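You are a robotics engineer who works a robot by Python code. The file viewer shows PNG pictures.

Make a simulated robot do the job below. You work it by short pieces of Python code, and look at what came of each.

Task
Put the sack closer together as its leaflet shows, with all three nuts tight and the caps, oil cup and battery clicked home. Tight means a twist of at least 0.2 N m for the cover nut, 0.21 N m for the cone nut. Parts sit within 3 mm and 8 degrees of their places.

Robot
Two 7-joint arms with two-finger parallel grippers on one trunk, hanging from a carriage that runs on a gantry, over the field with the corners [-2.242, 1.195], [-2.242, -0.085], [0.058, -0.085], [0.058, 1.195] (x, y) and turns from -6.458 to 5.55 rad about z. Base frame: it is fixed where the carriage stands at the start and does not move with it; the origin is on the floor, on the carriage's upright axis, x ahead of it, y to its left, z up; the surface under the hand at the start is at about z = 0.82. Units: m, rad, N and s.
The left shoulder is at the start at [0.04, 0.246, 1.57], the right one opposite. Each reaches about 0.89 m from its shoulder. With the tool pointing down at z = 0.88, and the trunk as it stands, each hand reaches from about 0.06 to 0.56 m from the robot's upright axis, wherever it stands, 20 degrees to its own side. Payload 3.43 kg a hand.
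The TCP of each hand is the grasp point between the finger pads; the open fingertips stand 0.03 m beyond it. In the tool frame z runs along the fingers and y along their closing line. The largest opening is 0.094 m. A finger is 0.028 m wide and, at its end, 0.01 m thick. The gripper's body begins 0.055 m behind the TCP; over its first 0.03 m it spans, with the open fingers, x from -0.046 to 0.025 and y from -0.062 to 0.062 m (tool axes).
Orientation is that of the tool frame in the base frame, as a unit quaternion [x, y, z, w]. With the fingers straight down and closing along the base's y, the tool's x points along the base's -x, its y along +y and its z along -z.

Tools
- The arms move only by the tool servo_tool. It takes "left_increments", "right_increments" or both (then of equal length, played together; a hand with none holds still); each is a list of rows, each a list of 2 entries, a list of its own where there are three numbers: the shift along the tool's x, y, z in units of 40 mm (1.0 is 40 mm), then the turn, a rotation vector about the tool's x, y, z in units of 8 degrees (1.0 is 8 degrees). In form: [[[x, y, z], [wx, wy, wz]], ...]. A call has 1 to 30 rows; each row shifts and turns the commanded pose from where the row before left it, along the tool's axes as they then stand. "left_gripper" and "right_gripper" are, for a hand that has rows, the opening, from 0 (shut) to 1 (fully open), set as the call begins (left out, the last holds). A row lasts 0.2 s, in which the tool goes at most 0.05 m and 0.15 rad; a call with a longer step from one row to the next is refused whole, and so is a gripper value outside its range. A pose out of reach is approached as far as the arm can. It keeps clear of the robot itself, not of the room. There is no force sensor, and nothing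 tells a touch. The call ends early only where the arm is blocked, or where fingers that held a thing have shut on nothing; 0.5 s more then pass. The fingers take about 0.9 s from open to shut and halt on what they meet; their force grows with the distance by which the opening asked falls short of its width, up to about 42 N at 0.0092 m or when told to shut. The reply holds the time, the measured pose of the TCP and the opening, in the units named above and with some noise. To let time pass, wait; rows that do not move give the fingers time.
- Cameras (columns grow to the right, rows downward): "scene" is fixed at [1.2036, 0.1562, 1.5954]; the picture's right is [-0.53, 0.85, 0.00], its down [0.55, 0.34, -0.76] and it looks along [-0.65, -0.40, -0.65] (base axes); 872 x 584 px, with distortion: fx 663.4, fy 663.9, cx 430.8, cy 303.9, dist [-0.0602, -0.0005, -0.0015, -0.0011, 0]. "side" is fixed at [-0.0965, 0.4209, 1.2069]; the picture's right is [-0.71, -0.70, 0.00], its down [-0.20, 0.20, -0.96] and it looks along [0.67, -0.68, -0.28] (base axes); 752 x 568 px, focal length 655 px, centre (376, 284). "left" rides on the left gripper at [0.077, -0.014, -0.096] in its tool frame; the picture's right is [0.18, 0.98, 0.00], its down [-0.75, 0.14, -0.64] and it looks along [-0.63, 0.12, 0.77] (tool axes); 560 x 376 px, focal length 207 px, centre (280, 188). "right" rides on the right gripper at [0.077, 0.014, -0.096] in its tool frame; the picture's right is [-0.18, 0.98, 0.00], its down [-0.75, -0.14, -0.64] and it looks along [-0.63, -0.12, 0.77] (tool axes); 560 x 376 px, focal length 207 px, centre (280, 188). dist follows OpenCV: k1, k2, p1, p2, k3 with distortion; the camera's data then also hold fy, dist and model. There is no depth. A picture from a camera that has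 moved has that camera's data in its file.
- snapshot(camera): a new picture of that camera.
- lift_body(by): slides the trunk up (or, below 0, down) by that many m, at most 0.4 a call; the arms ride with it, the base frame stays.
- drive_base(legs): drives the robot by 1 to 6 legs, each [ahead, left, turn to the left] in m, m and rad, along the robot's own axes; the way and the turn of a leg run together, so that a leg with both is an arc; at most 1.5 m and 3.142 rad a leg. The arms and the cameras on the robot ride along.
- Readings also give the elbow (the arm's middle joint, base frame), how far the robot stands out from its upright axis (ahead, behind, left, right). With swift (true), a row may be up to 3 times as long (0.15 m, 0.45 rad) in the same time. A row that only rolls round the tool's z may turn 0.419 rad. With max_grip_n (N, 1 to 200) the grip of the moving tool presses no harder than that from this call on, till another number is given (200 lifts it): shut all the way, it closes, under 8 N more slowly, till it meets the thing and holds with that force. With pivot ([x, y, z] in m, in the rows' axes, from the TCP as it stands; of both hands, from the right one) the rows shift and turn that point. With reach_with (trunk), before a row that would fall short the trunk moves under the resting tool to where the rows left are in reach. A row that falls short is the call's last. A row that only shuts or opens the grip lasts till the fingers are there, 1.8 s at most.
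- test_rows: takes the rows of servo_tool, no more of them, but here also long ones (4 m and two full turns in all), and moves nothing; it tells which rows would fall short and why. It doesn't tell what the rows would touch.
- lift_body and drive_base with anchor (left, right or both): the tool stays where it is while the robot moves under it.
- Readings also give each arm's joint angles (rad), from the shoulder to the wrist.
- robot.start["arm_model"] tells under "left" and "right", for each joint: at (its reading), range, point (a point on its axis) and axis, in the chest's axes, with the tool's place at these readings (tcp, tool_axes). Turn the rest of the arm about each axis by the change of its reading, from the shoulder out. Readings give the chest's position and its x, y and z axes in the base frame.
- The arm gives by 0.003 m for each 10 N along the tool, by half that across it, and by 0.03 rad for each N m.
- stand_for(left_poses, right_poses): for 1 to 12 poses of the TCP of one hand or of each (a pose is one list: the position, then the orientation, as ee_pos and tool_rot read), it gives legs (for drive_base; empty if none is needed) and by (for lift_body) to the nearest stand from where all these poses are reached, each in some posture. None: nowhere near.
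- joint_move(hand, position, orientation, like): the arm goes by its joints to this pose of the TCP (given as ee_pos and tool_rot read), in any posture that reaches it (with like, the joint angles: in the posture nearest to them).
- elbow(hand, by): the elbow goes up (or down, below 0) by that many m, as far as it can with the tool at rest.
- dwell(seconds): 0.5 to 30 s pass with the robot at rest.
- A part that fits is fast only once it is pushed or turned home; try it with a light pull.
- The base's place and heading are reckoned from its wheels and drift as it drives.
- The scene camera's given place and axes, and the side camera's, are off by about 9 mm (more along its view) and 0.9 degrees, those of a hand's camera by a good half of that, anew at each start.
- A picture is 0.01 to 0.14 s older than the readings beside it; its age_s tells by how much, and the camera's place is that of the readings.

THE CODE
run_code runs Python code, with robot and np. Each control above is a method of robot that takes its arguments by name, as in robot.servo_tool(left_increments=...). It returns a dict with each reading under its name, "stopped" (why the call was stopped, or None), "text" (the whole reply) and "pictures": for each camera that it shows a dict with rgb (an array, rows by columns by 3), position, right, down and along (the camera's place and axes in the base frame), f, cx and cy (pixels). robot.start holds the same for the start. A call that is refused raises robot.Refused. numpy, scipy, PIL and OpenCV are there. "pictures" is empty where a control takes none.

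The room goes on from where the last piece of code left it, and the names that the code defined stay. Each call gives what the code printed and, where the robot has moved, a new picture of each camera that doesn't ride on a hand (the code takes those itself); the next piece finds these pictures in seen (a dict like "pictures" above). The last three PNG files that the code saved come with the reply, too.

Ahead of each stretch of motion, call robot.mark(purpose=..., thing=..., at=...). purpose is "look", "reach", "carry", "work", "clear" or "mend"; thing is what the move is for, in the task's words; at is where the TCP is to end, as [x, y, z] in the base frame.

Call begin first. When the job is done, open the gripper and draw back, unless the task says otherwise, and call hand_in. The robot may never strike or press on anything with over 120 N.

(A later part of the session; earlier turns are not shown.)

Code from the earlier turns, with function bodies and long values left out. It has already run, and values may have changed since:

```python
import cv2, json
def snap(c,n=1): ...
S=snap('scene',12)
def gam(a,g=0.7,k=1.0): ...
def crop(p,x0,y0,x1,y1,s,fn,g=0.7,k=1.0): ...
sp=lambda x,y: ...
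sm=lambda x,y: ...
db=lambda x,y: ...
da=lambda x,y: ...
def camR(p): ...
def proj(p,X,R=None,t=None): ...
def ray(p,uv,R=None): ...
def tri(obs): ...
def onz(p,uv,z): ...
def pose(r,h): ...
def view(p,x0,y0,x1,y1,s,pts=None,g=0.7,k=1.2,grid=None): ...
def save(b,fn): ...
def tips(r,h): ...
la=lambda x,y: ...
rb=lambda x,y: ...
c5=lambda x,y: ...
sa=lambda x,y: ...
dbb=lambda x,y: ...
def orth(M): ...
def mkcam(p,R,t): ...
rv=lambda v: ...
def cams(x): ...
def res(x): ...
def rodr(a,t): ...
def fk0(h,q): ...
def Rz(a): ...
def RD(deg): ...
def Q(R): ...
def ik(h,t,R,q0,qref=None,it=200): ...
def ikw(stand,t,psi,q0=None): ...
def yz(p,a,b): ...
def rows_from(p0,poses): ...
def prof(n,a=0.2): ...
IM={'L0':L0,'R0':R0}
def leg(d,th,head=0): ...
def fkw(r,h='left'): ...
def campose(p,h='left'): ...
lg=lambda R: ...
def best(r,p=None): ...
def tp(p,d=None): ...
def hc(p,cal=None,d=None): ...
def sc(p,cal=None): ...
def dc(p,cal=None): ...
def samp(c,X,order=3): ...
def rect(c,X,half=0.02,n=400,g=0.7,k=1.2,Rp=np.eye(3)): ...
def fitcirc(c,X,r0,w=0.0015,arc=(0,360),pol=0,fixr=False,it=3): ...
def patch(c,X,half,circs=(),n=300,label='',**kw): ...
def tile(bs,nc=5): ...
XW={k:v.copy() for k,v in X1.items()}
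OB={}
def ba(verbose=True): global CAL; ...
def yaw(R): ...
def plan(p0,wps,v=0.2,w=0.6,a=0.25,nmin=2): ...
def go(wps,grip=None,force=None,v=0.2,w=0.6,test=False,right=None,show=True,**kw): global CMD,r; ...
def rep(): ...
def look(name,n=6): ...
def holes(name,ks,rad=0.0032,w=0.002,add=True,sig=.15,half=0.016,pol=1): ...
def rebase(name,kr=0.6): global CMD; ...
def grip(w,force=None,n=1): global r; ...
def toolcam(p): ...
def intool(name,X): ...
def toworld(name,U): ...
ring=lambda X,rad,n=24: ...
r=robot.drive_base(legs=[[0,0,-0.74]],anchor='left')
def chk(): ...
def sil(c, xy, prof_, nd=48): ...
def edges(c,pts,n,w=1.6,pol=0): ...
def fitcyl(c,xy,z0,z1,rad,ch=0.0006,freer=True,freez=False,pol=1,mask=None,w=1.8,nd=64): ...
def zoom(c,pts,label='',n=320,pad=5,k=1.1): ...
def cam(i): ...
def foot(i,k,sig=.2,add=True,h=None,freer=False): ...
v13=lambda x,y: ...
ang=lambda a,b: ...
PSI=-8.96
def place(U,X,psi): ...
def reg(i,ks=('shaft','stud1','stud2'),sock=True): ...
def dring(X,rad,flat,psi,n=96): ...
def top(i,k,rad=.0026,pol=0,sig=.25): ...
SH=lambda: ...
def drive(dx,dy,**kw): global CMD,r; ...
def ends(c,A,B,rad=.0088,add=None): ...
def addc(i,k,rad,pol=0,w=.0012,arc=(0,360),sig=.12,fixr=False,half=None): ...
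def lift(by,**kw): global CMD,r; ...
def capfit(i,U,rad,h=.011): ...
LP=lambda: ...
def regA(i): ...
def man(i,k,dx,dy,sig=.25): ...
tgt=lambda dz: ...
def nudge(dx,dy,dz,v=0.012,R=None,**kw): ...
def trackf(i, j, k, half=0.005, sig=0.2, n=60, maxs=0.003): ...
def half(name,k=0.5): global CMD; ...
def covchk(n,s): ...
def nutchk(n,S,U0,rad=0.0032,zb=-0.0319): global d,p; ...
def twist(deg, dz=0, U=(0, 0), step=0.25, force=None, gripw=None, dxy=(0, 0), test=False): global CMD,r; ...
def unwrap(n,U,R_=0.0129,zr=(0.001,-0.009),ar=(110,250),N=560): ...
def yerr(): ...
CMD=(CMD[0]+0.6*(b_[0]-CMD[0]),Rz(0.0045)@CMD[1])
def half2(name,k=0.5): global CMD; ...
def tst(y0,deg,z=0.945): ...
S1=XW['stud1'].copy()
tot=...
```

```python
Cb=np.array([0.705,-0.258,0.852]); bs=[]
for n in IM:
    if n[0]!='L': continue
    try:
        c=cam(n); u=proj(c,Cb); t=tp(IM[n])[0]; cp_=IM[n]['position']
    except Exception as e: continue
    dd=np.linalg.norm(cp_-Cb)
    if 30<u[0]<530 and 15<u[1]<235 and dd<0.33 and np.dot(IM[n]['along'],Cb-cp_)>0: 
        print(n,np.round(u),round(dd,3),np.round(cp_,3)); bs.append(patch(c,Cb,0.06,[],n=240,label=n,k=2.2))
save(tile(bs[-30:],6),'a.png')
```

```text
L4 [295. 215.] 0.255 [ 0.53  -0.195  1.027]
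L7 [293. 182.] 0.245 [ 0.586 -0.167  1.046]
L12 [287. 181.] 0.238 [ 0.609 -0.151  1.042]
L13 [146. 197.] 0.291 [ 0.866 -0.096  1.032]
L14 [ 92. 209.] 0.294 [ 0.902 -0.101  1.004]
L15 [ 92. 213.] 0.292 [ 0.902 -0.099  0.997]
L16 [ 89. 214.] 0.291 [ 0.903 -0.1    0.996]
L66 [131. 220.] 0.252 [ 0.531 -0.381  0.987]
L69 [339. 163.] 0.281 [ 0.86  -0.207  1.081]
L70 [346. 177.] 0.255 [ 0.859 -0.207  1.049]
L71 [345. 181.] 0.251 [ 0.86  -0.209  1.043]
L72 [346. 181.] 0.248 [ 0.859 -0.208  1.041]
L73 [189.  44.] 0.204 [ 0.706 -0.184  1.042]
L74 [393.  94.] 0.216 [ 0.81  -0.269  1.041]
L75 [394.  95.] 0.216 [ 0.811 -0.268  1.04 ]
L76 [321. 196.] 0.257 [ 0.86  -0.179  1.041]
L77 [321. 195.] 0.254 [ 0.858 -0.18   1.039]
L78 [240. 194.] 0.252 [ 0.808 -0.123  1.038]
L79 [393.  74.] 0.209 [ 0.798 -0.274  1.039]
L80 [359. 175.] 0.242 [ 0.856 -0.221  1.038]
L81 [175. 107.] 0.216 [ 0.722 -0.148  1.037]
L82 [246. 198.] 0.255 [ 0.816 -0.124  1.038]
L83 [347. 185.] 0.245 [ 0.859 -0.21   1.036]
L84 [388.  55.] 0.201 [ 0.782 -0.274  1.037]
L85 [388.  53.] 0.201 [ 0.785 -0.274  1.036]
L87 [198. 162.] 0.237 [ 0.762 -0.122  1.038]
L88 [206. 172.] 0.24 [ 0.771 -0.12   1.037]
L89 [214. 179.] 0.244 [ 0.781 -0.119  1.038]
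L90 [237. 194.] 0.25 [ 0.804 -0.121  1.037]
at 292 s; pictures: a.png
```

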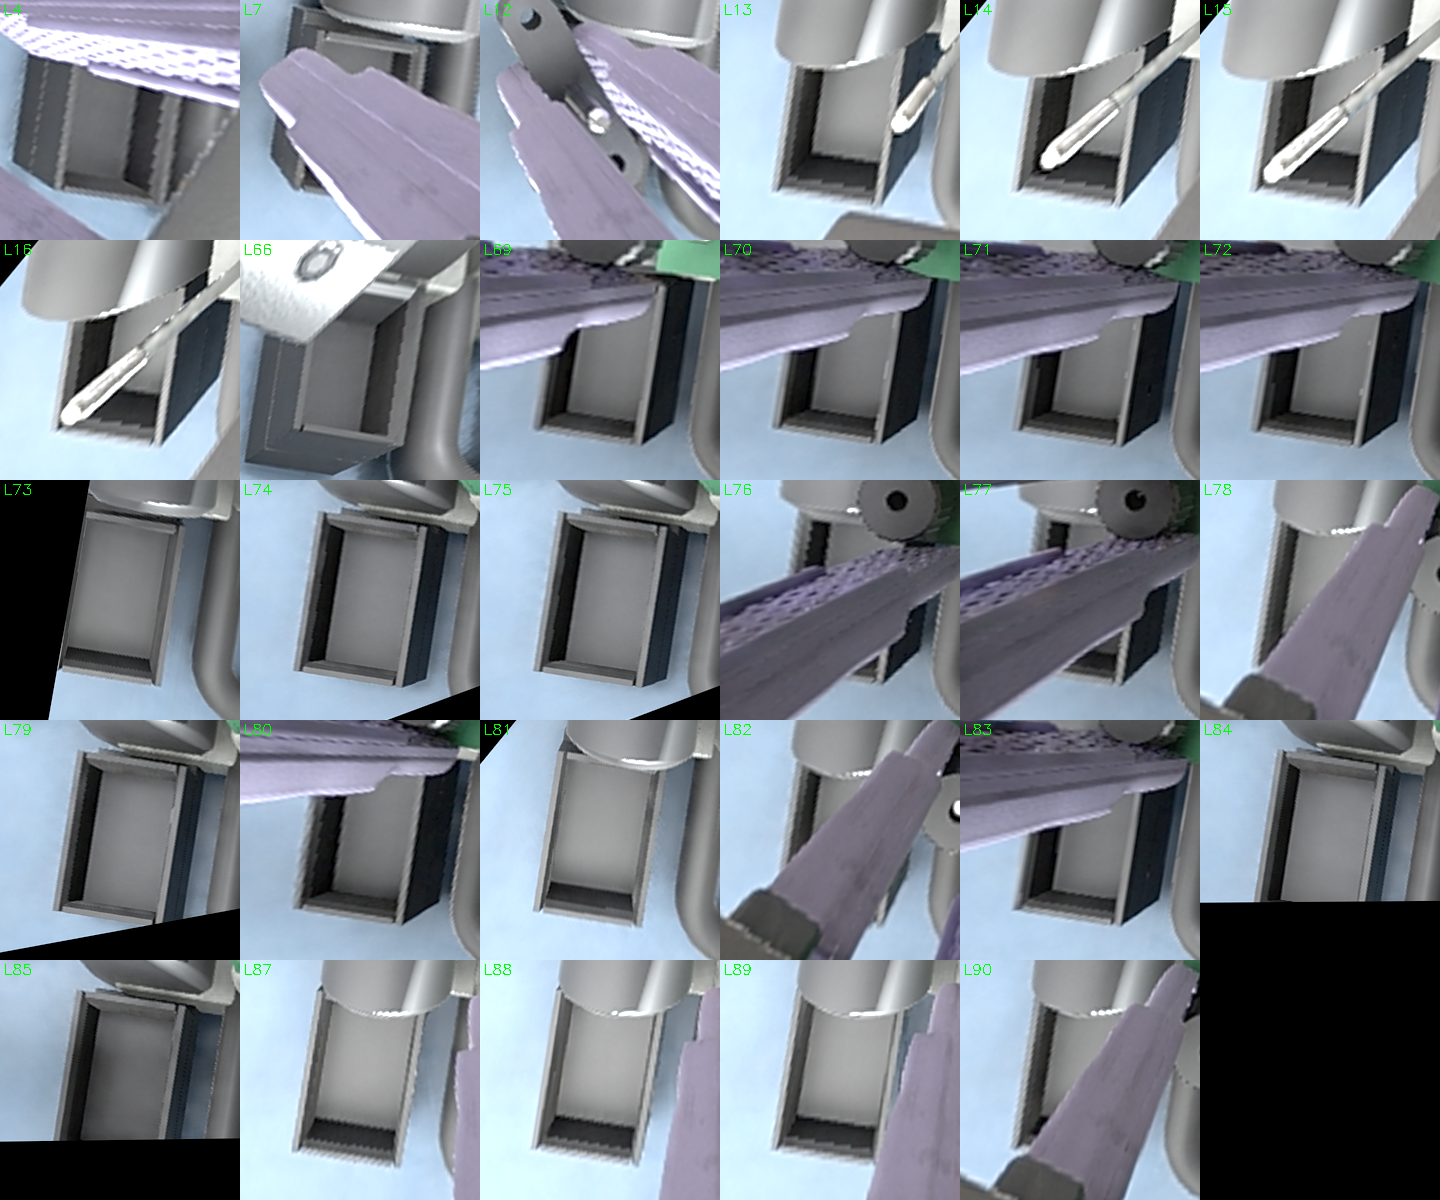

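```python
def rectr(c,X,psi,hx,hy,s=6,k=2.0,g=.7,label='',tick=5):
    xs=(np.arange(int(2*hx*s))+.5)/s-hx; ys=hy-(np.arange(int(2*hy*s))+.5)/s
    P=np.stack(np.broadcast_arrays(xs[None],ys[:,None],0*xs[None]),2)/1e3@Rz(np.radians(psi)).T+X
    b=np.ascontiguousarray(gam(samp(c,P),g,k))
    for x in range(-int(hx//tick)*tick,int(hx)+1,tick):
        for y in range(-int(hy//tick)*tick,int(hy)+1,tick):
            cv2.circle(b,(int((x+hx)*s),int((hy-y)*s)),1,(255,0,0) if (x%10 or y%10) else ((255,255,0) if x and y else (0,255,0)),-1)
    cv2.putText(b,label,(3,14),0,.5,(0,255,0)); return b
Cb=np.array([0.7055,-0.2575,0.852]); print(XW['bay1'],XW['bay2'])
save(tile([rectr(cam(n),Cb,PSI,35,50,6,label=n) for n in ('L73','L74','L79','L81','L66','L88','L84','L70')],4),'a.png')
```

```text
[ 0.672  -0.2925  0.8521] [ 0.7258 -0.3002  0.8526]
at 292 s; pictures: a.png
```

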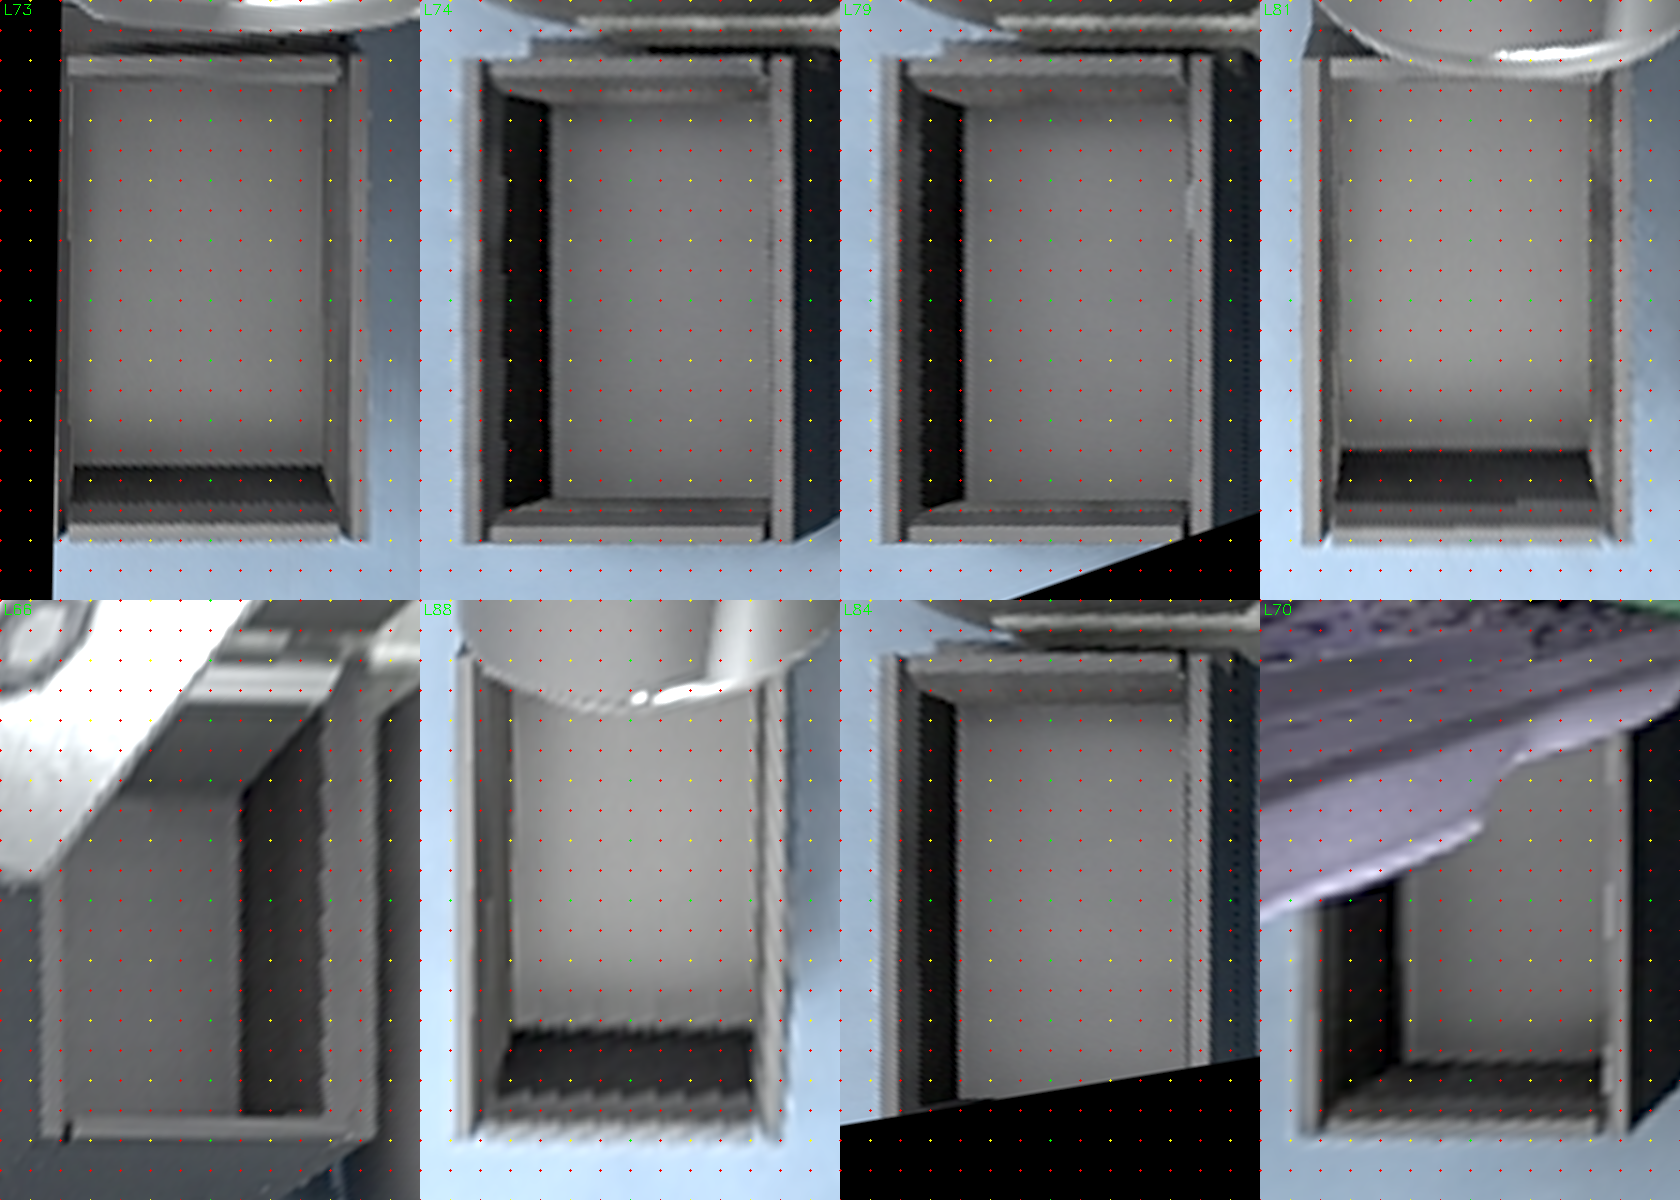

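```python
BAY=np.array([0.7051,-0.2574,0.852])
O=XW['oil'].copy(); print(O); bs=[]
d=snap('side',8)
for n in IM:
    if n[0]!='L': continue
    c=cam(n); u=proj(c,O-[0,0,.012]); cp_=IM[n]['position']; dd=np.linalg.norm(cp_-O)
    if 5<u[0]<555 and 5<u[1]<240 and dd<0.36 and np.dot(IM[n]['along'],O-cp_)>0:
        print(n,np.round(u),round(dd,3),np.round(cp_,3)); b=view(IM[n],int(u[0])-25,int(u[1])-25,int(u[0])+25,int(u[1])+25,6,pts=[proj(c,O),proj(c,[O[0],O[1],.8195])],k=1.6); cv2.putText(b,n,(3,14),0,.5,(0,255,0)); bs.append(b)
for pp,c in ((d,dc(d)),(S,sc(S))):
    u=proj(c,O-[0,0,.012]); bs.append(view(pp,int(u[0])-15,int(u[1])-15,int(u[0])+15,int(u[1])+15,10,pts=[proj(c,O),proj(c,[O[0],O[1],.8195])],k=2.2))
save(tile(bs[-20:],5),'a.png')
save(view(S,160,275,270,440,7,k=1.5),'b.png')
```

```text
[ 0.3296 -0.5204  0.845 ]
L60 [19. 27.] 0.258 [ 0.301 -0.332  1.019]
L62 [92. 26.] 0.313 [ 0.301 -0.332  1.092]
L91 [ 10. 146.] 0.28 [ 0.12  -0.397  0.985]
at 292 s; pictures: a.png, b.png
```

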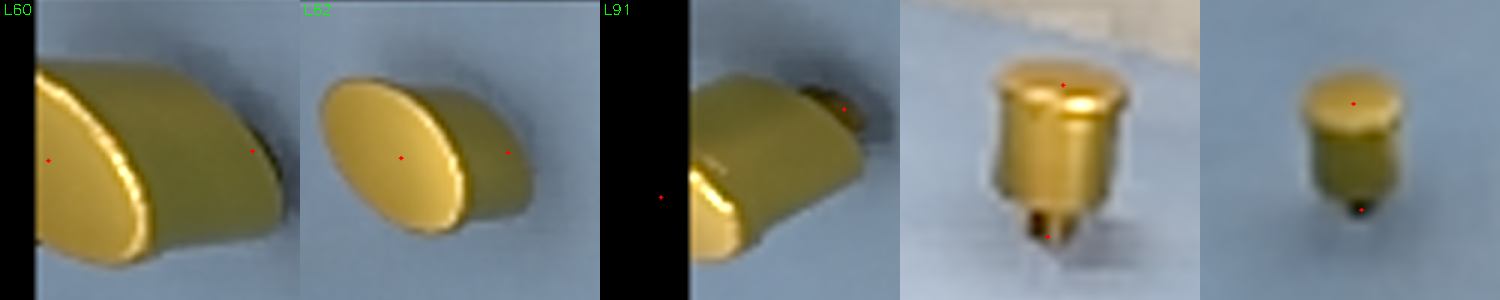

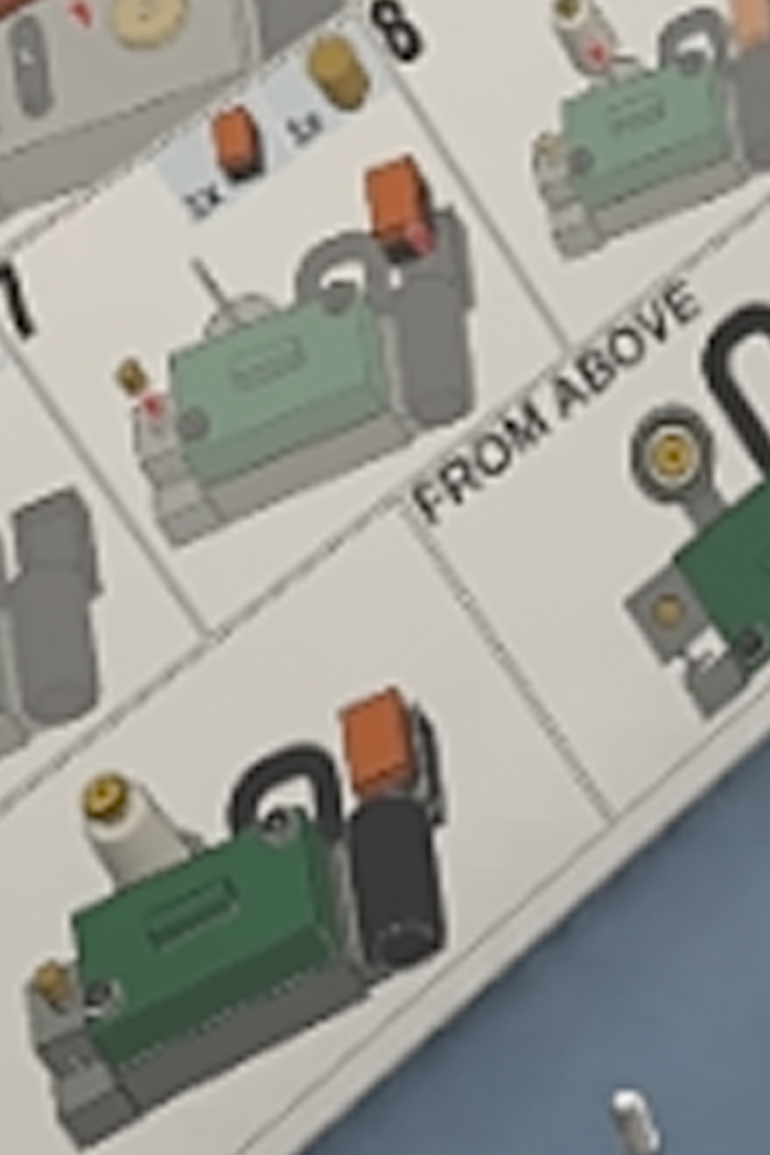

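```python
cp=r['chest position']; hd=np.arctan2(r['chest axes'][0][1],r['chest axes'][0][0]); print(cp,hd,r['right_elbow'])
for st in ([cp[0],cp[1],hd],[.057,-.084,hd-.1]):
  for cz in (1.33,1.30,1.27,1.24,1.21):
    for nm,t,ps in (('sock',[.970,-.2144,.903],-9),('sockhi',[.970,-.2144,.95],-9),('oil',[.33,-.52,.858],-30),('oilhi',[.33,-.52,.90],-30),('mid',[.6,-.33,.93],-10),('mid2',[.8,-.25,.975],-10)):
        q,e,el=ikw(st+[cz],t,ps); print(cz,nm,np.round(q,2),np.round(e,3),np.round(el,2))
    print()
```

```text
[0.0565, -0.0684, 1.3279] -1.3856388096938757 [-0.1157, -0.2975, 1.0297]
1.33 sock [ 0.72  0.99  0.76  0.18  0.   -1.29  0.07] 15.952 [ 0.62 -0.13  1.22]
1.33 sockhi [ 0.81  1.03  0.69  0.18  0.   -1.38  0.07] 3.854 [ 0.63 -0.14  1.24]
1.33 oil [ 0.2  -0.03 -0.13  1.58  0.   -1.78  0.99] 0.0 [ 0.31 -0.16  1.  ]
1.33 oilhi [ 0.22 -0.03 -0.13  1.67  0.   -1.89  0.99] 0.008 [ 0.31 -0.17  1.01]
1.33 mid [ 0.06  0.05  0.65  1.93  0.   -2.01  0.56] 0.698 [ 0.35 -0.1   0.99]
1.33 mid2 [ 0.27  0.41  0.97  1.51  0.   -1.99  0.19] 0.017 [ 0.48 -0.13  1.05]

1.3 sock [ 0.77  1.01  0.72  0.18  0.   -1.35  0.07] 7.932 [ 0.62 -0.13  1.2 ]
1.3 sockhi [ 0.73  0.99  0.75  0.36 -0.   -1.52  0.07] 0.003 [ 0.62 -0.13  1.19]
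1.3 oil [ 0.21 -0.03 -0.13  1.64  0.   -1.86  0.99] 0.005 [ 0.31 -0.17  0.98]
1.3 oilhi [ 0.24 -0.03 -0.13  1.72  0.   -1.97  0.99] 0.016 [ 0.31 -0.18  0.98]
1.3 mid [ 0.06  0.05  0.65  1.98  0.   -2.01  0.56] 20.664 [ 0.35 -0.1   0.96]
1.3 mid2 [ 0.28  0.43  0.96  1.53  0.   -2.01  0.19] 15.447 [ 0.49 -0.13  1.02]

1.27 sock [ 0.83  1.04  0.67  0.19  0.   -1.41  0.07] 0.971 [ 0.63 -0.14  1.18]
1.27 sockhi [ 0.69  0.97  0.78  0.5  -0.01 -1.63  0.07] 0.001 [ 0.62 -0.13  1.15]
1.27 oil [ 0.23 -0.03 -0.13  1.7   0.   -1.94  0.99] 0.013 [ 0.31 -0.17  0.95]
1.27 oilhi [ 0.26 -0.03 -0.13  1.77 -0.   -2.01  0.99] 9.882 [ 0.31 -0.18  0.95]
1.27 mid [ 0.06  0.05  0.65  2.03  0.   -2.01  0.56] 40.458 [ 0.35 -0.1   0.93]
1.27 mid2 [ 0.3   0.45  0.95  1.55  0.   -2.01  0.19] 34.176 [ 0.49 -0.13  0.99]

1.24 sock [ 0.71  0.98  0.77  0.44 -0.   -1.57  0.07] 0.002 [ 0.62 -0.13  1.12]
1.24 sockhi [ 0.7   0.97  0.78  0.58 -0.01 -1.71  0.07] 0.001 [ 0.62 -0.13  1.12]
1.24 oil [ 0.26 -0.03 -0.13  1.75 -0.   -2.01  0.99] 1.913 [ 0.31 -0.18  0.92]
1.24 oilhi [ 0.27 -0.04 -0.13  1.81 -0.   -2.01  0.99] 29.61 [ 0.31 -0.18  0.92]
1.24 mid [ 0.06  0.05  0.65  2.08  0.   -2.01  0.56] 60.109 [ 0.35 -0.1   0.9 ]
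1.24 mid2 [ 0.32  0.47  0.95  1.56  0.   -2.01  0.19] 52.454 [ 0.5  -0.14  0.97]

1.21 sock [ 0.69  0.97  0.79  0.54 -0.01 -1.66  0.07] 0.001 [ 0.62 -0.13  1.09]
1.21 sockhi [ 0.72  0.99  0.76  0.63 -0.01 -1.77  0.07] 0.001 [ 0.62 -0.13  1.1 ]
1.21 oil [ 0.27 -0.04 -0.13  1.79 -0.   -2.01  0.99] 21.752 [ 0.31 -0.18  0.89]
1.21 oilhi [ 0.28 -0.04 -0.13  1.84 -0.   -2.01  0.99] 49.068 [ 0.31 -0.19  0.89]
1.21 mid [ 0.07  0.05  0.65  2.12  0.   -2.01  0.56] 79.637 [ 0.35 -0.1   0.88]
1.21 mid2 [ 0.34  0.5   0.94  1.57  0.   -2.01  0.19] 70.248 [ 0.51 -0.14  0.95]

1.33 sock [ 0.49  1.07  1.02  0.18  0.   -1.3   0.01] 9.672 [ 0.62 -0.16  1.22]
1.33 sockhi [ 0.46  1.05  1.05  0.36 -0.   -1.47  0.01] 0.002 [ 0.62 -0.16  1.21]
1.33 oil [ 0.08 -0.   -0.03  1.72  0.01 -1.8   0.98] 0.0 [ 0.31 -0.16  0.99]
1.33 oilhi [ 0.11 -0.   -0.03  1.81  0.   -1.92  0.99] 0.011 [ 0.31 -0.17  1.  ]
1.33 mid [-0.   -0.    0.83  2.02  0.   -2.01  0.48] 2.954 [ 0.33 -0.12  0.99]
1.33 mid2 [ 0.17  0.42  1.16  1.56  0.   -2.01  0.11] 1.527 [ 0.47 -0.15  1.04]

1.3 sock [ 0.54  1.11  0.98  0.18  0.   -1.36  0.01] 1.6 [ 0.63 -0.16  1.2 ]
1.3 sockhi [ 0.42  1.01  1.08  0.52 -0.   -1.59  0.01] 0.001 [ 0.61 -0.15  1.16]
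1.3 oil [ 0.1  -0.   -0.03  1.79  0.01 -1.89  0.99] 0.008 [ 0.31 -0.17  0.97]
1.3 oilhi [ 0.13 -0.   -0.03  1.87  0.   -2.    0.99] 0.019 [ 0.31 -0.18  0.97]
1.3 mid [-0.   -0.    0.83  2.07  0.   -2.01  0.48] 22.845 [ 0.33 -0.12  0.96]
1.3 mid2 [ 0.18  0.43  1.16  1.58  0.   -2.01  0.11] 20.796 [ 0.48 -0.15  1.01]

1.27 sock [ 0.44  1.03  1.07  0.45 -0.   -1.53  0.01] 0.001 [ 0.62 -0.15  1.14]
1.27 sockhi [ 0.42  1.01  1.09  0.62 -0.   -1.68  0.01] 0.001 [ 0.61 -0.15  1.13]
1.27 oil [ 0.12 -0.   -0.03  1.84  0.   -1.97  0.99] 0.016 [ 0.31 -0.18  0.94]
1.27 oilhi [ 0.14 -0.   -0.03  1.91 -0.   -2.01  0.99] 17.982 [ 0.31 -0.18  0.94]
1.27 mid [-0.01 -0.01  0.83  2.12  0.   -2.01  0.48] 42.609 [ 0.33 -0.12  0.93]
1.27 mid2 [ 0.19  0.45  1.15  1.61  0.   -2.01  0.11] 39.667 [ 0.48 -0.16  0.99]

1.24 sock [ 0.42  1.01  1.09  0.57 -0.   -1.63  0.01] 0.001 [ 0.61 -0.15  1.1 ]
1.24 sockhi [ 0.43  1.02  1.08  0.68 -0.   -1.75  0.01] 0.001 [ 0.61 -0.15  1.11]
1.24 oil [ 0.14 -0.   -0.03  1.89 -0.   -2.01  0.99] 10.008 [ 0.31 -0.18  0.91]
1.24 oilhi [ 0.14 -0.   -0.03  1.96 -0.   -2.01  0.99] 37.776 [ 0.31 -0.18  0.91]
1.24 mid [-0.01 -0.01  0.83  2.17  0.   -2.01  0.48] 62.279 [ 0.33 -0.12  0.9 ]
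1.24 mid2 [ 0.2   0.48  1.15  1.62  0.   -2.01  0.11] 58.123 [ 0.49 -0.16  0.96]

1.21 sock [ 0.42  1.01  1.08  0.65 -0.   -1.71  0.01] 0.001 [ 0.61 -0.15  1.07]
1.21 sockhi [ 0.45  1.04  1.06  0.72 -0.   -1.82  0.01] 0.001 [ 0.62 -0.16  1.08]
1.21 oil [ 0.14 -0.   -0.03  1.94 -0.   -2.01  0.99] 29.882 [ 0.31 -0.18  0.88]
1.21 oilhi [ 0.15 -0.   -0.03  2.   -0.   -2.01  0.99] 57.384 [ 0.31 -0.18  0.88]
1.21 mid [-0.   -0.    0.83  2.22  0.   -2.01  0.48] 81.883 [ 0.33 -0.12  0.87]
1.21 mid2 [ 0.22  0.5   1.14  1.63  0.   -2.01  0.11] 76.138 [ 0.5  -0.16  0.94]
at 292 s; pictures: none, as the robot has not moved
```

```python
s=snap('scene',4); cs=sc(s)
for u in ((499,162),(571,84),(487,186),(632,229),(413,160),(700,88)): print(u,onz(cs,np.array(u,float),0.82))
E=np.array(r['right_elbow'])
pts=[proj(cs,E),proj(cs,E-[0,0,.09]),proj(cs,E-[0,0,.16])]+[proj(cs,x) for x in ring([E[0],E[1],.82],.07)]+[proj(cs,x) for x in ring([cp[0],cp[1],.82],.12)]
save(view(s,420,0,780,280,3.5,pts=pts),'a.png')
d=snap('side',2); cd=dc(d)
print([np.round(proj(cd,[cp[0],cp[1],z])) for z in (1.2,1.15,1.1,1.05)])
```

```text
(499, 162) [-0.0486 -0.4161  0.82  ]
(571, 84) [-0.5551 -0.443   0.82  ]
(487, 186) [ 0.0597 -0.3908  0.82  ]
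(632, 229) [ 0.0513 -0.0646  0.82  ]
(413, 160) [ 0.0475 -0.5909  0.82  ]
(700, 88) [-0.7323 -0.1206  0.82  ]
[array([736., 109.]), array([726., 185.]), array([715., 256.]), array([706., 322.])]
at 292 s; pictures: a.png
```

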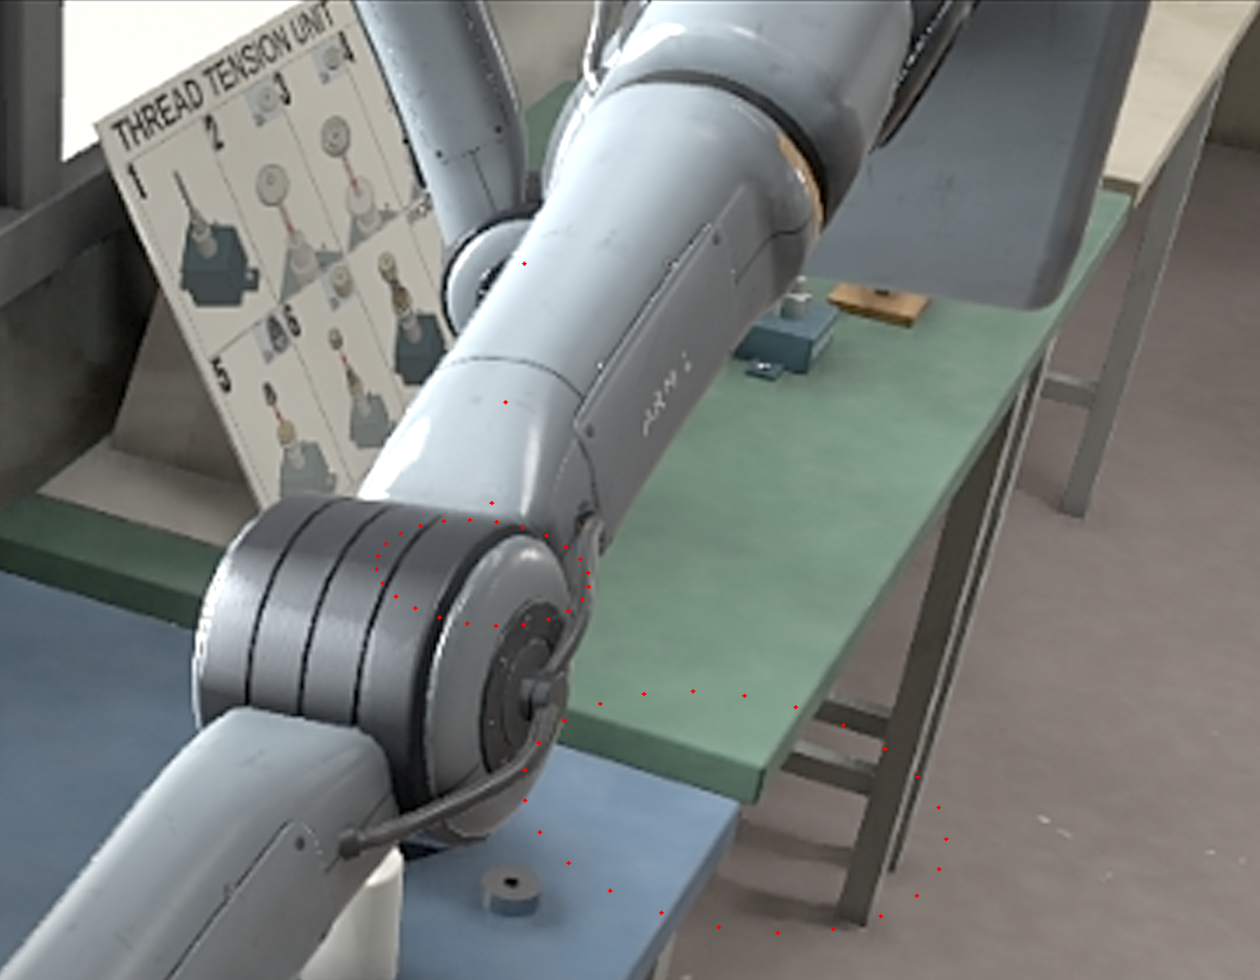

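```python
robot.mark(purpose='clear',thing='second cover nut (black)',at=[S1[0],S1[1],1.06])
grip(0.04)
lift(0.12)
O=np.array([0.3296,-0.5204,0.8465]); XW['oil']=O.copy()
wp=[([0.78,-0.25,1.0],RD(-112)),([0.55,-0.37,0.94],RD(-100)),([0.38,-0.475,0.912],RD(-90)),([O[0],O[1]+0.012,0.902],RD(-88))]
if go(wp,v=.2,w=.6,test=True):
    robot.mark(purpose='reach',thing='oil cup',at=[O[0],O[1],0.86])
    go(wp,v=.2,w=.6); chk(); print(r['left_elbow'])
    p=look('L106'); c=cam('L106')
    save(view(p,0,0,560,376,2,pts=[proj(c,O)]),'a.png')
```

```text
t 292.2 pos [ 0.9379 -0.1468  0.9435] err mm [1.8 0.5 2.9] mrad [ 3.9  0.7 -4.1] yaw -125.2 w 0.0397 q [0.367, 1.096, 0.965, 0.339, -1.026, -1.365, -1.087] cz 1.3279 
t 294.2 pos [ 0.9378 -0.1475  1.0623] err mm [0. 0. 0.] mrad [0. 0. 0.] yaw -125.3 w 0.0397 q [0.361, 1.086, 0.977, 0.351, -1.011, -1.374, -1.103] cz 1.4493 

20 every row is in reach
t 298.7 pos [ 0.3307 -0.5085  0.9003] err mm [ 1.1 -0.1 -1.7] mrad [ 1.4 -7.1  2.3] yaw -87.9 w 0.0397 q [0.187, -0.002, -0.054, 1.382, -0.518, -1.569, 0.424] cz 1.4494 
[0.3213, -0.1559, 1.1239]
L106 pose [ 0.3307 -0.5079  0.8999] err mm [ 1.11  0.47 -2.1 ] mrad [ 1.4 -7.4  2.3]
at 299 s; pictures: scene, side, a.png
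```

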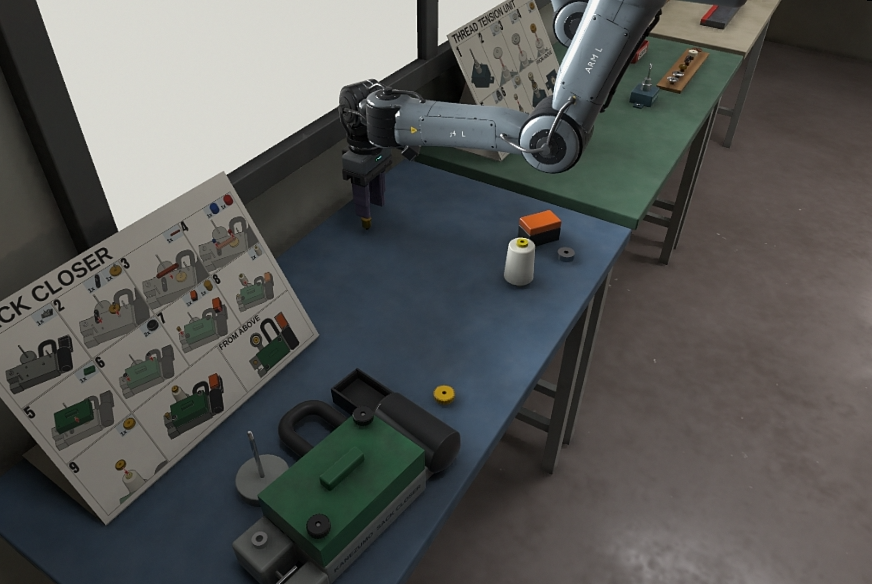

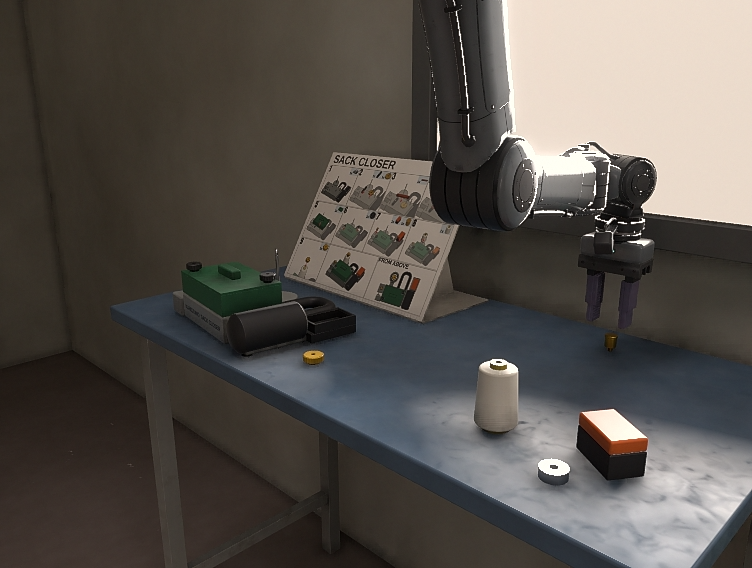

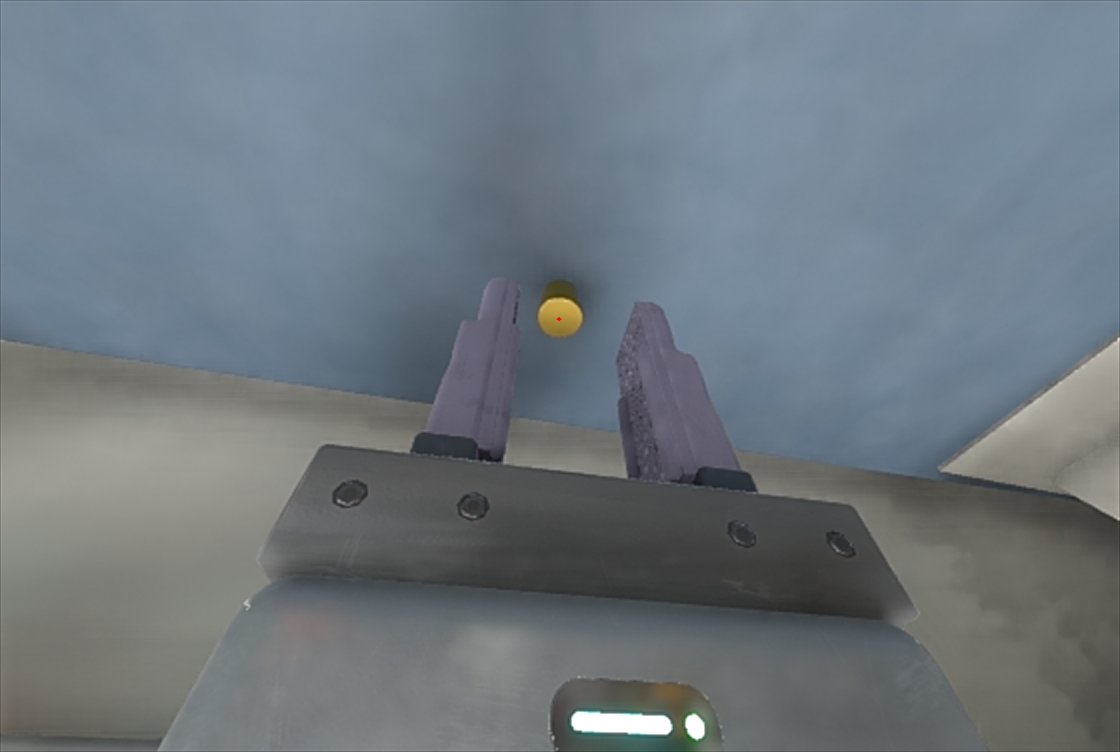

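```python
print([ (k,v) for k,v in OB.items() if k[1]=='oil'])
XW['oil2']=np.array([0.3303,-0.5195,0.8460])
bs=[addc('L106','oil2',.0095,pol=0,w=.002,arc=(160,380)),addc('L62','oil2',.0095,pol=0,w=.002,arc=(170,390)),addc('S','oil2',.0095,pol=0,w=.003,arc=(110,330))]
save(tile(bs,3),'a.png')
```

```text
[(('S', 'oil'), (array([366.4, 218.6]), 0.3)), (('D', 'oil'), (array([611.4, 335.4]), 0.3))]
L106 oil2 [ 0.33   -0.5202  0.846 ] [-0.28 -0.7 ] 9.45 0.08
L62 oil2 [ 0.3296 -0.5212  0.846 ] [-0.69 -1.71] 9.51 0.07
S oil2 [ 0.3292 -0.5211  0.846 ] [-1.1  -1.56] 9.13 0.16
at 299 s; pictures: a.png
```

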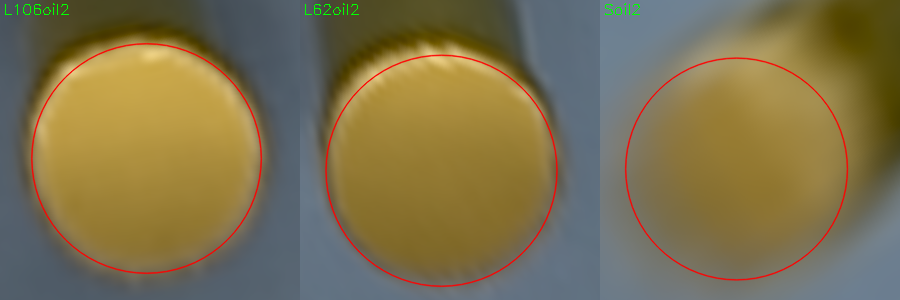

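```python
ba(False); O=XW['oil2'].copy(); print(O); half2('L106',0.6); CMD=(CMD[0],rv(0.3*lg(tp(IM['L106'])[1]@CMD[1].T))@CMD[1])
go([([O[0],O[1]+0.001,0.882],RD(-88)),([O[0],O[1],0.859],RD(-88))],v=.06,grip=0.032); chk()
p=look('L107'); b=addc('L107','oil2',.0095,pol=0,w=.002,arc=(160,380)); ba(False); print(XW['oil2'],intool('L107',XW['oil2'])*1e3)
d=snap('side',8); u=proj(dc(d),O)
save(np.hstack([view(d,int(u[0])-25,int(u[1])-20,int(u[0])+25,int(u[1])+30,12,k=2.2,pts=[u]),view(p,235,125,335,225,6,k=1.3)]),'a.png')
```

```text
[ 0.3298 -0.5204  0.8465]
t 300.2 pos [ 0.3317 -0.5205  0.8587] err mm [ 1.9 -0.1 -0.3] mrad [-2.4 -0.2  1.5] yaw -87.9 w 0.0337 q [0.251, 0.038, -0.127, 1.192, -0.464, -1.419, 0.424] cz 1.4494 
L107 pose [ 0.3314 -0.5206  0.8589] err mm [ 1.63 -0.15 -0.09] mrad [-2.8 -0.4  2.3]
L107 oil2 [ 0.3303 -0.5198  0.8465] [0.48 0.59] 9.5 0.08
[ 0.33   -0.5202  0.8466] [ -0.7394  -1.129  -12.4913]
at 300 s; pictures: scene, side, a.png
```

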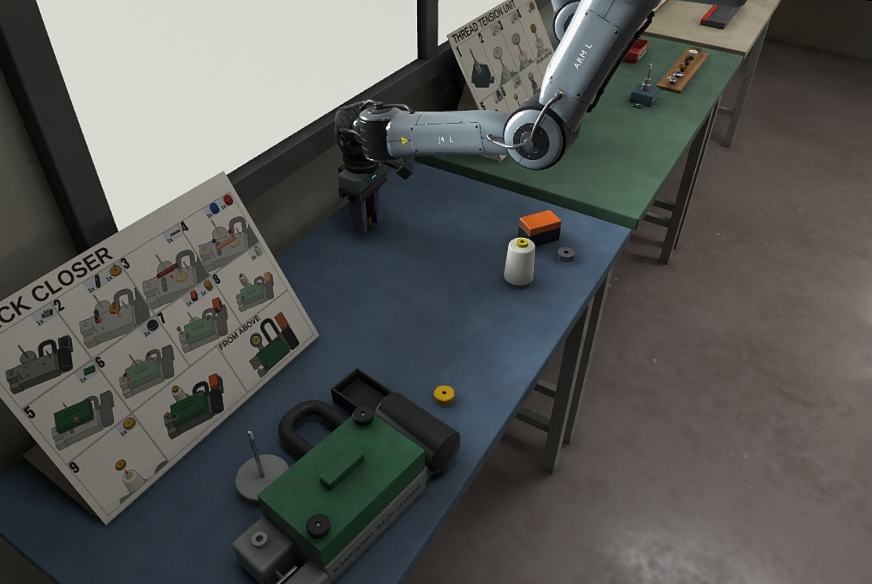

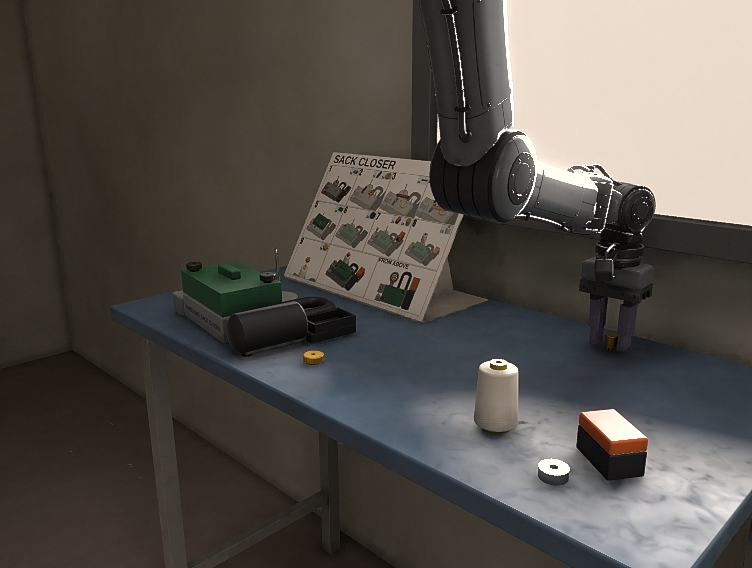

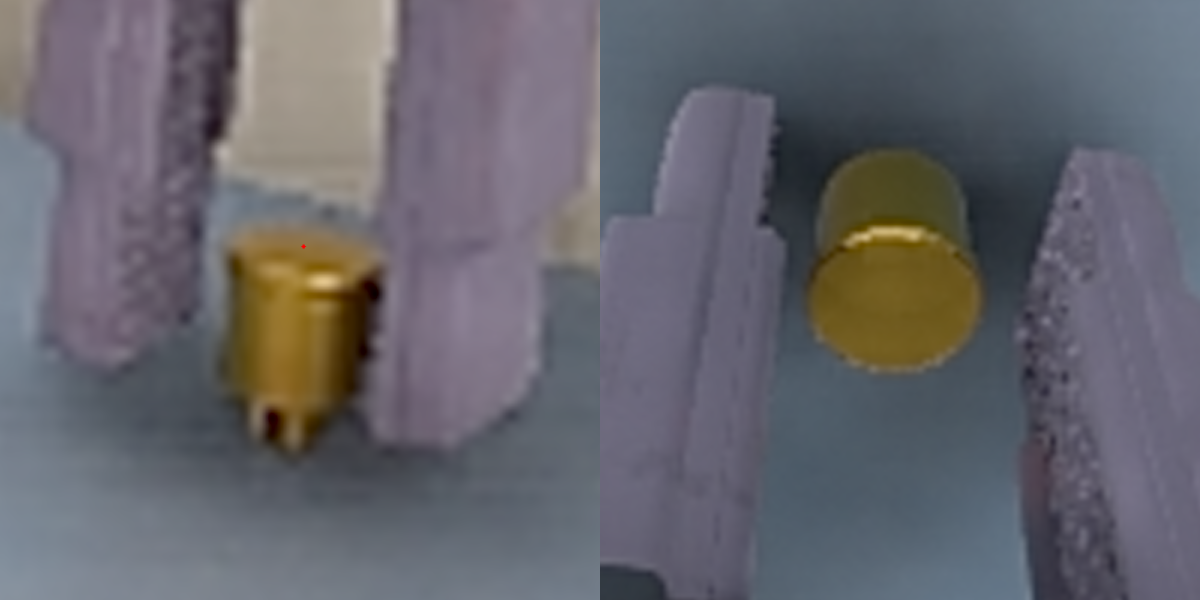

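```python
nudge(-0.0014,0.0004,0,v=.005)
def cupfit(n,zt,x0=(0,0)):
    tc=toolcam(IM[n]); top=fitcirc(tc,[x0[0],x0[1],zt],.0095,.002,arc=(-110,110),pol=0,it=4)
    bot=fitcirc(tc,[x0[0],x0[1],zt-0.0195],.009,.0015,arc=(105,255),pol=0,it=4,fixr=True)
    print(n,'top',np.round(top[0]*1e3,2),round(top[1]*1e3,2),round(top[2],2),'bot',np.round(bot[0]*1e3,2),round(bot[2],2))
    return top[0],bot[0],view(IM[n],250,135,325,210,8,k=1.3,pts=[proj(tc,x) for x in np.vstack([ring(*top[:2]),ring(*bot[:2])])])
look('L108'); zt=XW['oil2'][2]-0.5*(tp(IM['L108'])[0][2]+tp(IM['L107'])[0][2]); t_,b_,im1=cupfit('L108',zt)
if abs(t_[1]-0.00025)<0.0008:
    grip(0,6,n=2); grip(0,16)
    look('L109'); UO,UOb,im2=cupfit('L109',zt); save(np.hstack([im1,im2]),'a.png')
else: save(im1,'a.png')
```

```text
t 300.9 pos [ 0.3298 -0.5219  0.8585] err mm [ 1.4 -1.9 -0.5] mrad [-2.8 -0.   1.7] yaw -87.9 w 0.0337 q [0.25, 0.037, -0.129, 1.194, -0.463, -1.419, 0.426] cz 1.4494 
L108 pose [ 0.3296 -0.5213  0.8582] err mm [ 1.16 -1.31 -0.76] mrad [-2.5  0.1  1.3]
L108 top [ -0.61   0.33 -12.08] 9.51 0.08 bot [  0.06   0.54 -31.58] 0.05
t 302.6 pos [ 0.3296 -0.5222  0.8591] err mm [ 1.2 -2.2  0.1] mrad [-2.9 -0.4  2.5] yaw -87.9 w 0.0195 q [0.25, 0.037, -0.129, 1.196, -0.463, -1.421, 0.428] cz 1.4494 
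t 303.1 pos [ 0.3293 -0.5222  0.8591] err mm [ 0.9 -2.2  0.1] mrad [-2.9 -0.6  1.7] yaw -87.9 w 0.0188 q [0.25, 0.037, -0.131, 1.196, -0.463, -1.421, 0.428] cz 1.4494 
L109 pose [ 0.3291 -0.5216  0.8588] err mm [ 0.67 -1.57 -0.25] mrad [-2.5 -0.3  1.4]
L109 top [ -0.13   3.03 -12.08] 8.28 0.59 bot [ -0.28   0.58 -31.58] 0.1
at 303 s; pictures: scene, side, a.png
```

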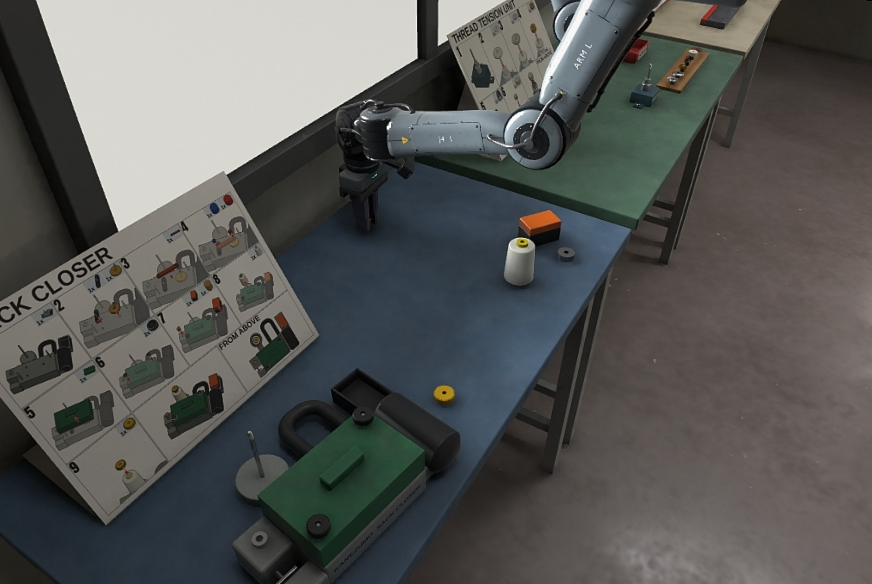

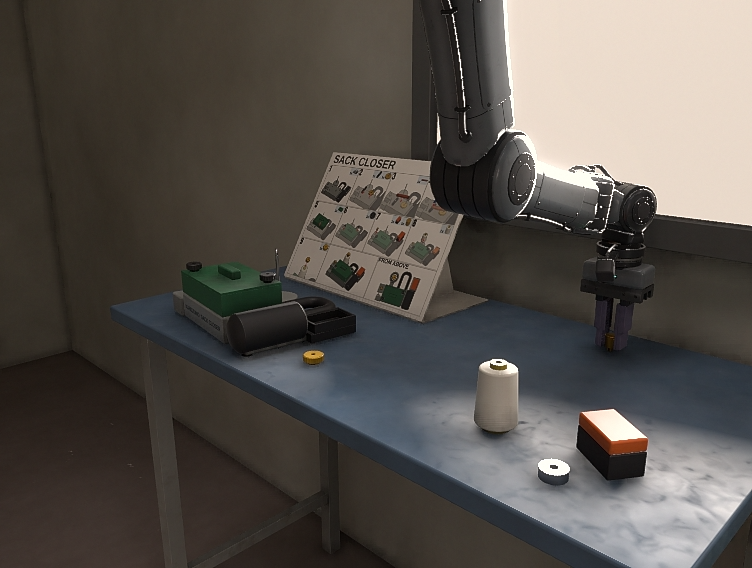

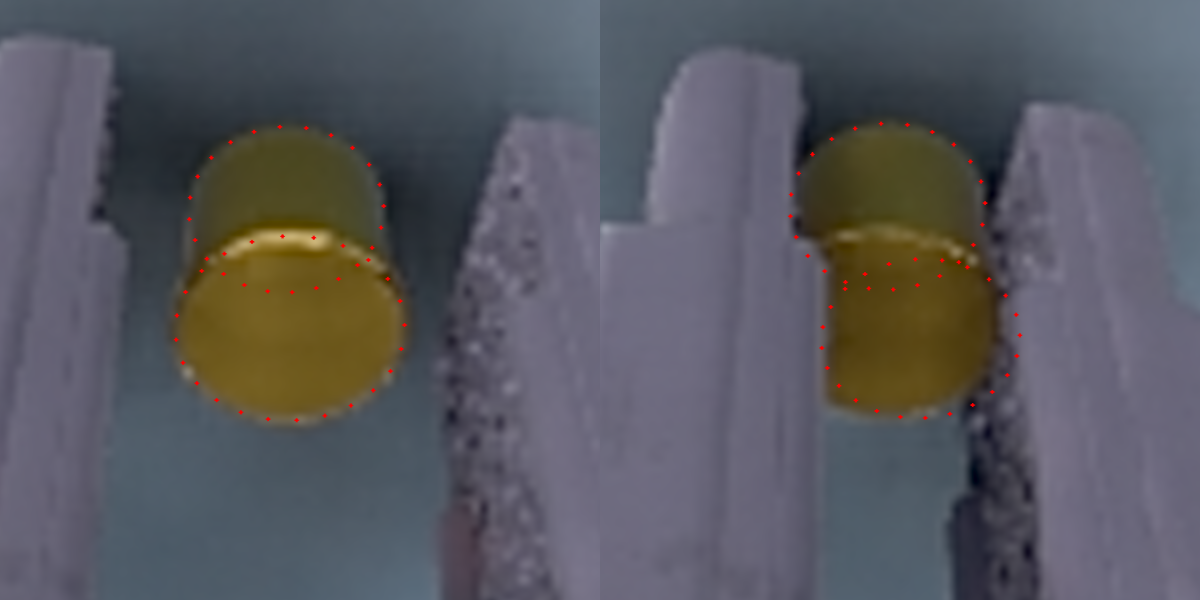

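```python
def cupfit(n,zt,x0=(-.0008,.0003)):
    tc=toolcam(IM[n]); top=fitcirc(tc,[x0[0],x0[1],zt],.0095,.0015,arc=(-28,50),pol=0,it=4,fixr=True)
    bot=fitcirc(tc,[x0[0],x0[1],zt-0.0195],.009,.0015,arc=(125,235),pol=0,it=4,fixr=True)
    print(n,'top',np.round(top[0]*1e3,2),round(top[2],2),'bot',np.round(bot[0]*1e3,2),round(bot[2],2))
    return top[0],bot[0],view(IM[n],250,135,325,210,8,k=1.3,pts=[proj(tc,x) for x in np.vstack([ring(*top[:2]),ring(*bot[:2])])])
cupfit('L108',zt); zt=-0.0125; UO,UOb,_=cupfit('L109',zt)
half2('L109',0.7); SK=XW['sock'].copy()
wp=[(CMD[0]+[0.002,0.004,0.028],RD(-88)),([0.52,-0.38,0.945],RD(-82)),([0.75,-0.26,0.988],RD(-73)),([0.922,-0.225,0.982],RD(-65))]
if go(wp,v=.18,test=True):
    robot.mark(purpose='carry',thing='oil cup',at=[SK[0],SK[1],0.91])
    go(wp,v=.18); chk()
    look('L110'); _,_,im=cupfit('L110',zt)
    lift(-0.155,anchor='left'); print(r['right_elbow'],r['left_elbow'])
    p=look('L111'); c=cam('L111'); save(view(p,0,0,560,376,2,pts=[proj(c,SK)]),'a.png'); save(im,'b.png')
```

```text
L108 top [ -0.58   0.37 -12.08] 0.08 bot [  0.07   0.53 -31.58] 0.06
L109 top [ -0.81   0.16 -12.5 ] 0.07 bot [ -0.03   0.63 -32.  ] 0.08
22 every row is in reach
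t 308.7 pos [ 0.9204 -0.2245  0.9831] err mm [-1.6  0.5  1.1] mrad [-3.3 -0.5 -6.9] yaw -65.4 w 0.0188 q [0.476, 0.789, 0.929, 0.518, -0.089, -1.41, -0.803] cz 1.4492 
L110 pose [ 0.9207 -0.2246  0.9835] err mm [-1.29  0.41  1.5 ] mrad [-2.6 -1.3 -7.1]
L110 top [ -0.76   0.45 -12.5 ] 0.06 bot [  0.27   0.61 -32.  ] 0.08
t 311.5 pos [ 0.9202 -0.2249  0.9834] err mm [0. 0. 0.] mrad [0. 0. 0.] yaw -65.0 w 0.0188 q [0.485, 0.764, 0.983, 0.979, -0.175, -1.861, -0.74] cz 1.294 

[-0.1126, -0.2978, 0.9916] [0.5752, -0.1367, 1.1004]
L111 pose [ 0.9199 -0.2245  0.9837] err mm [-0.26  0.43  0.31] mrad [ 0.6 -0.3  0.4]
at 312 s; pictures: scene, side, a.png, b.png
```

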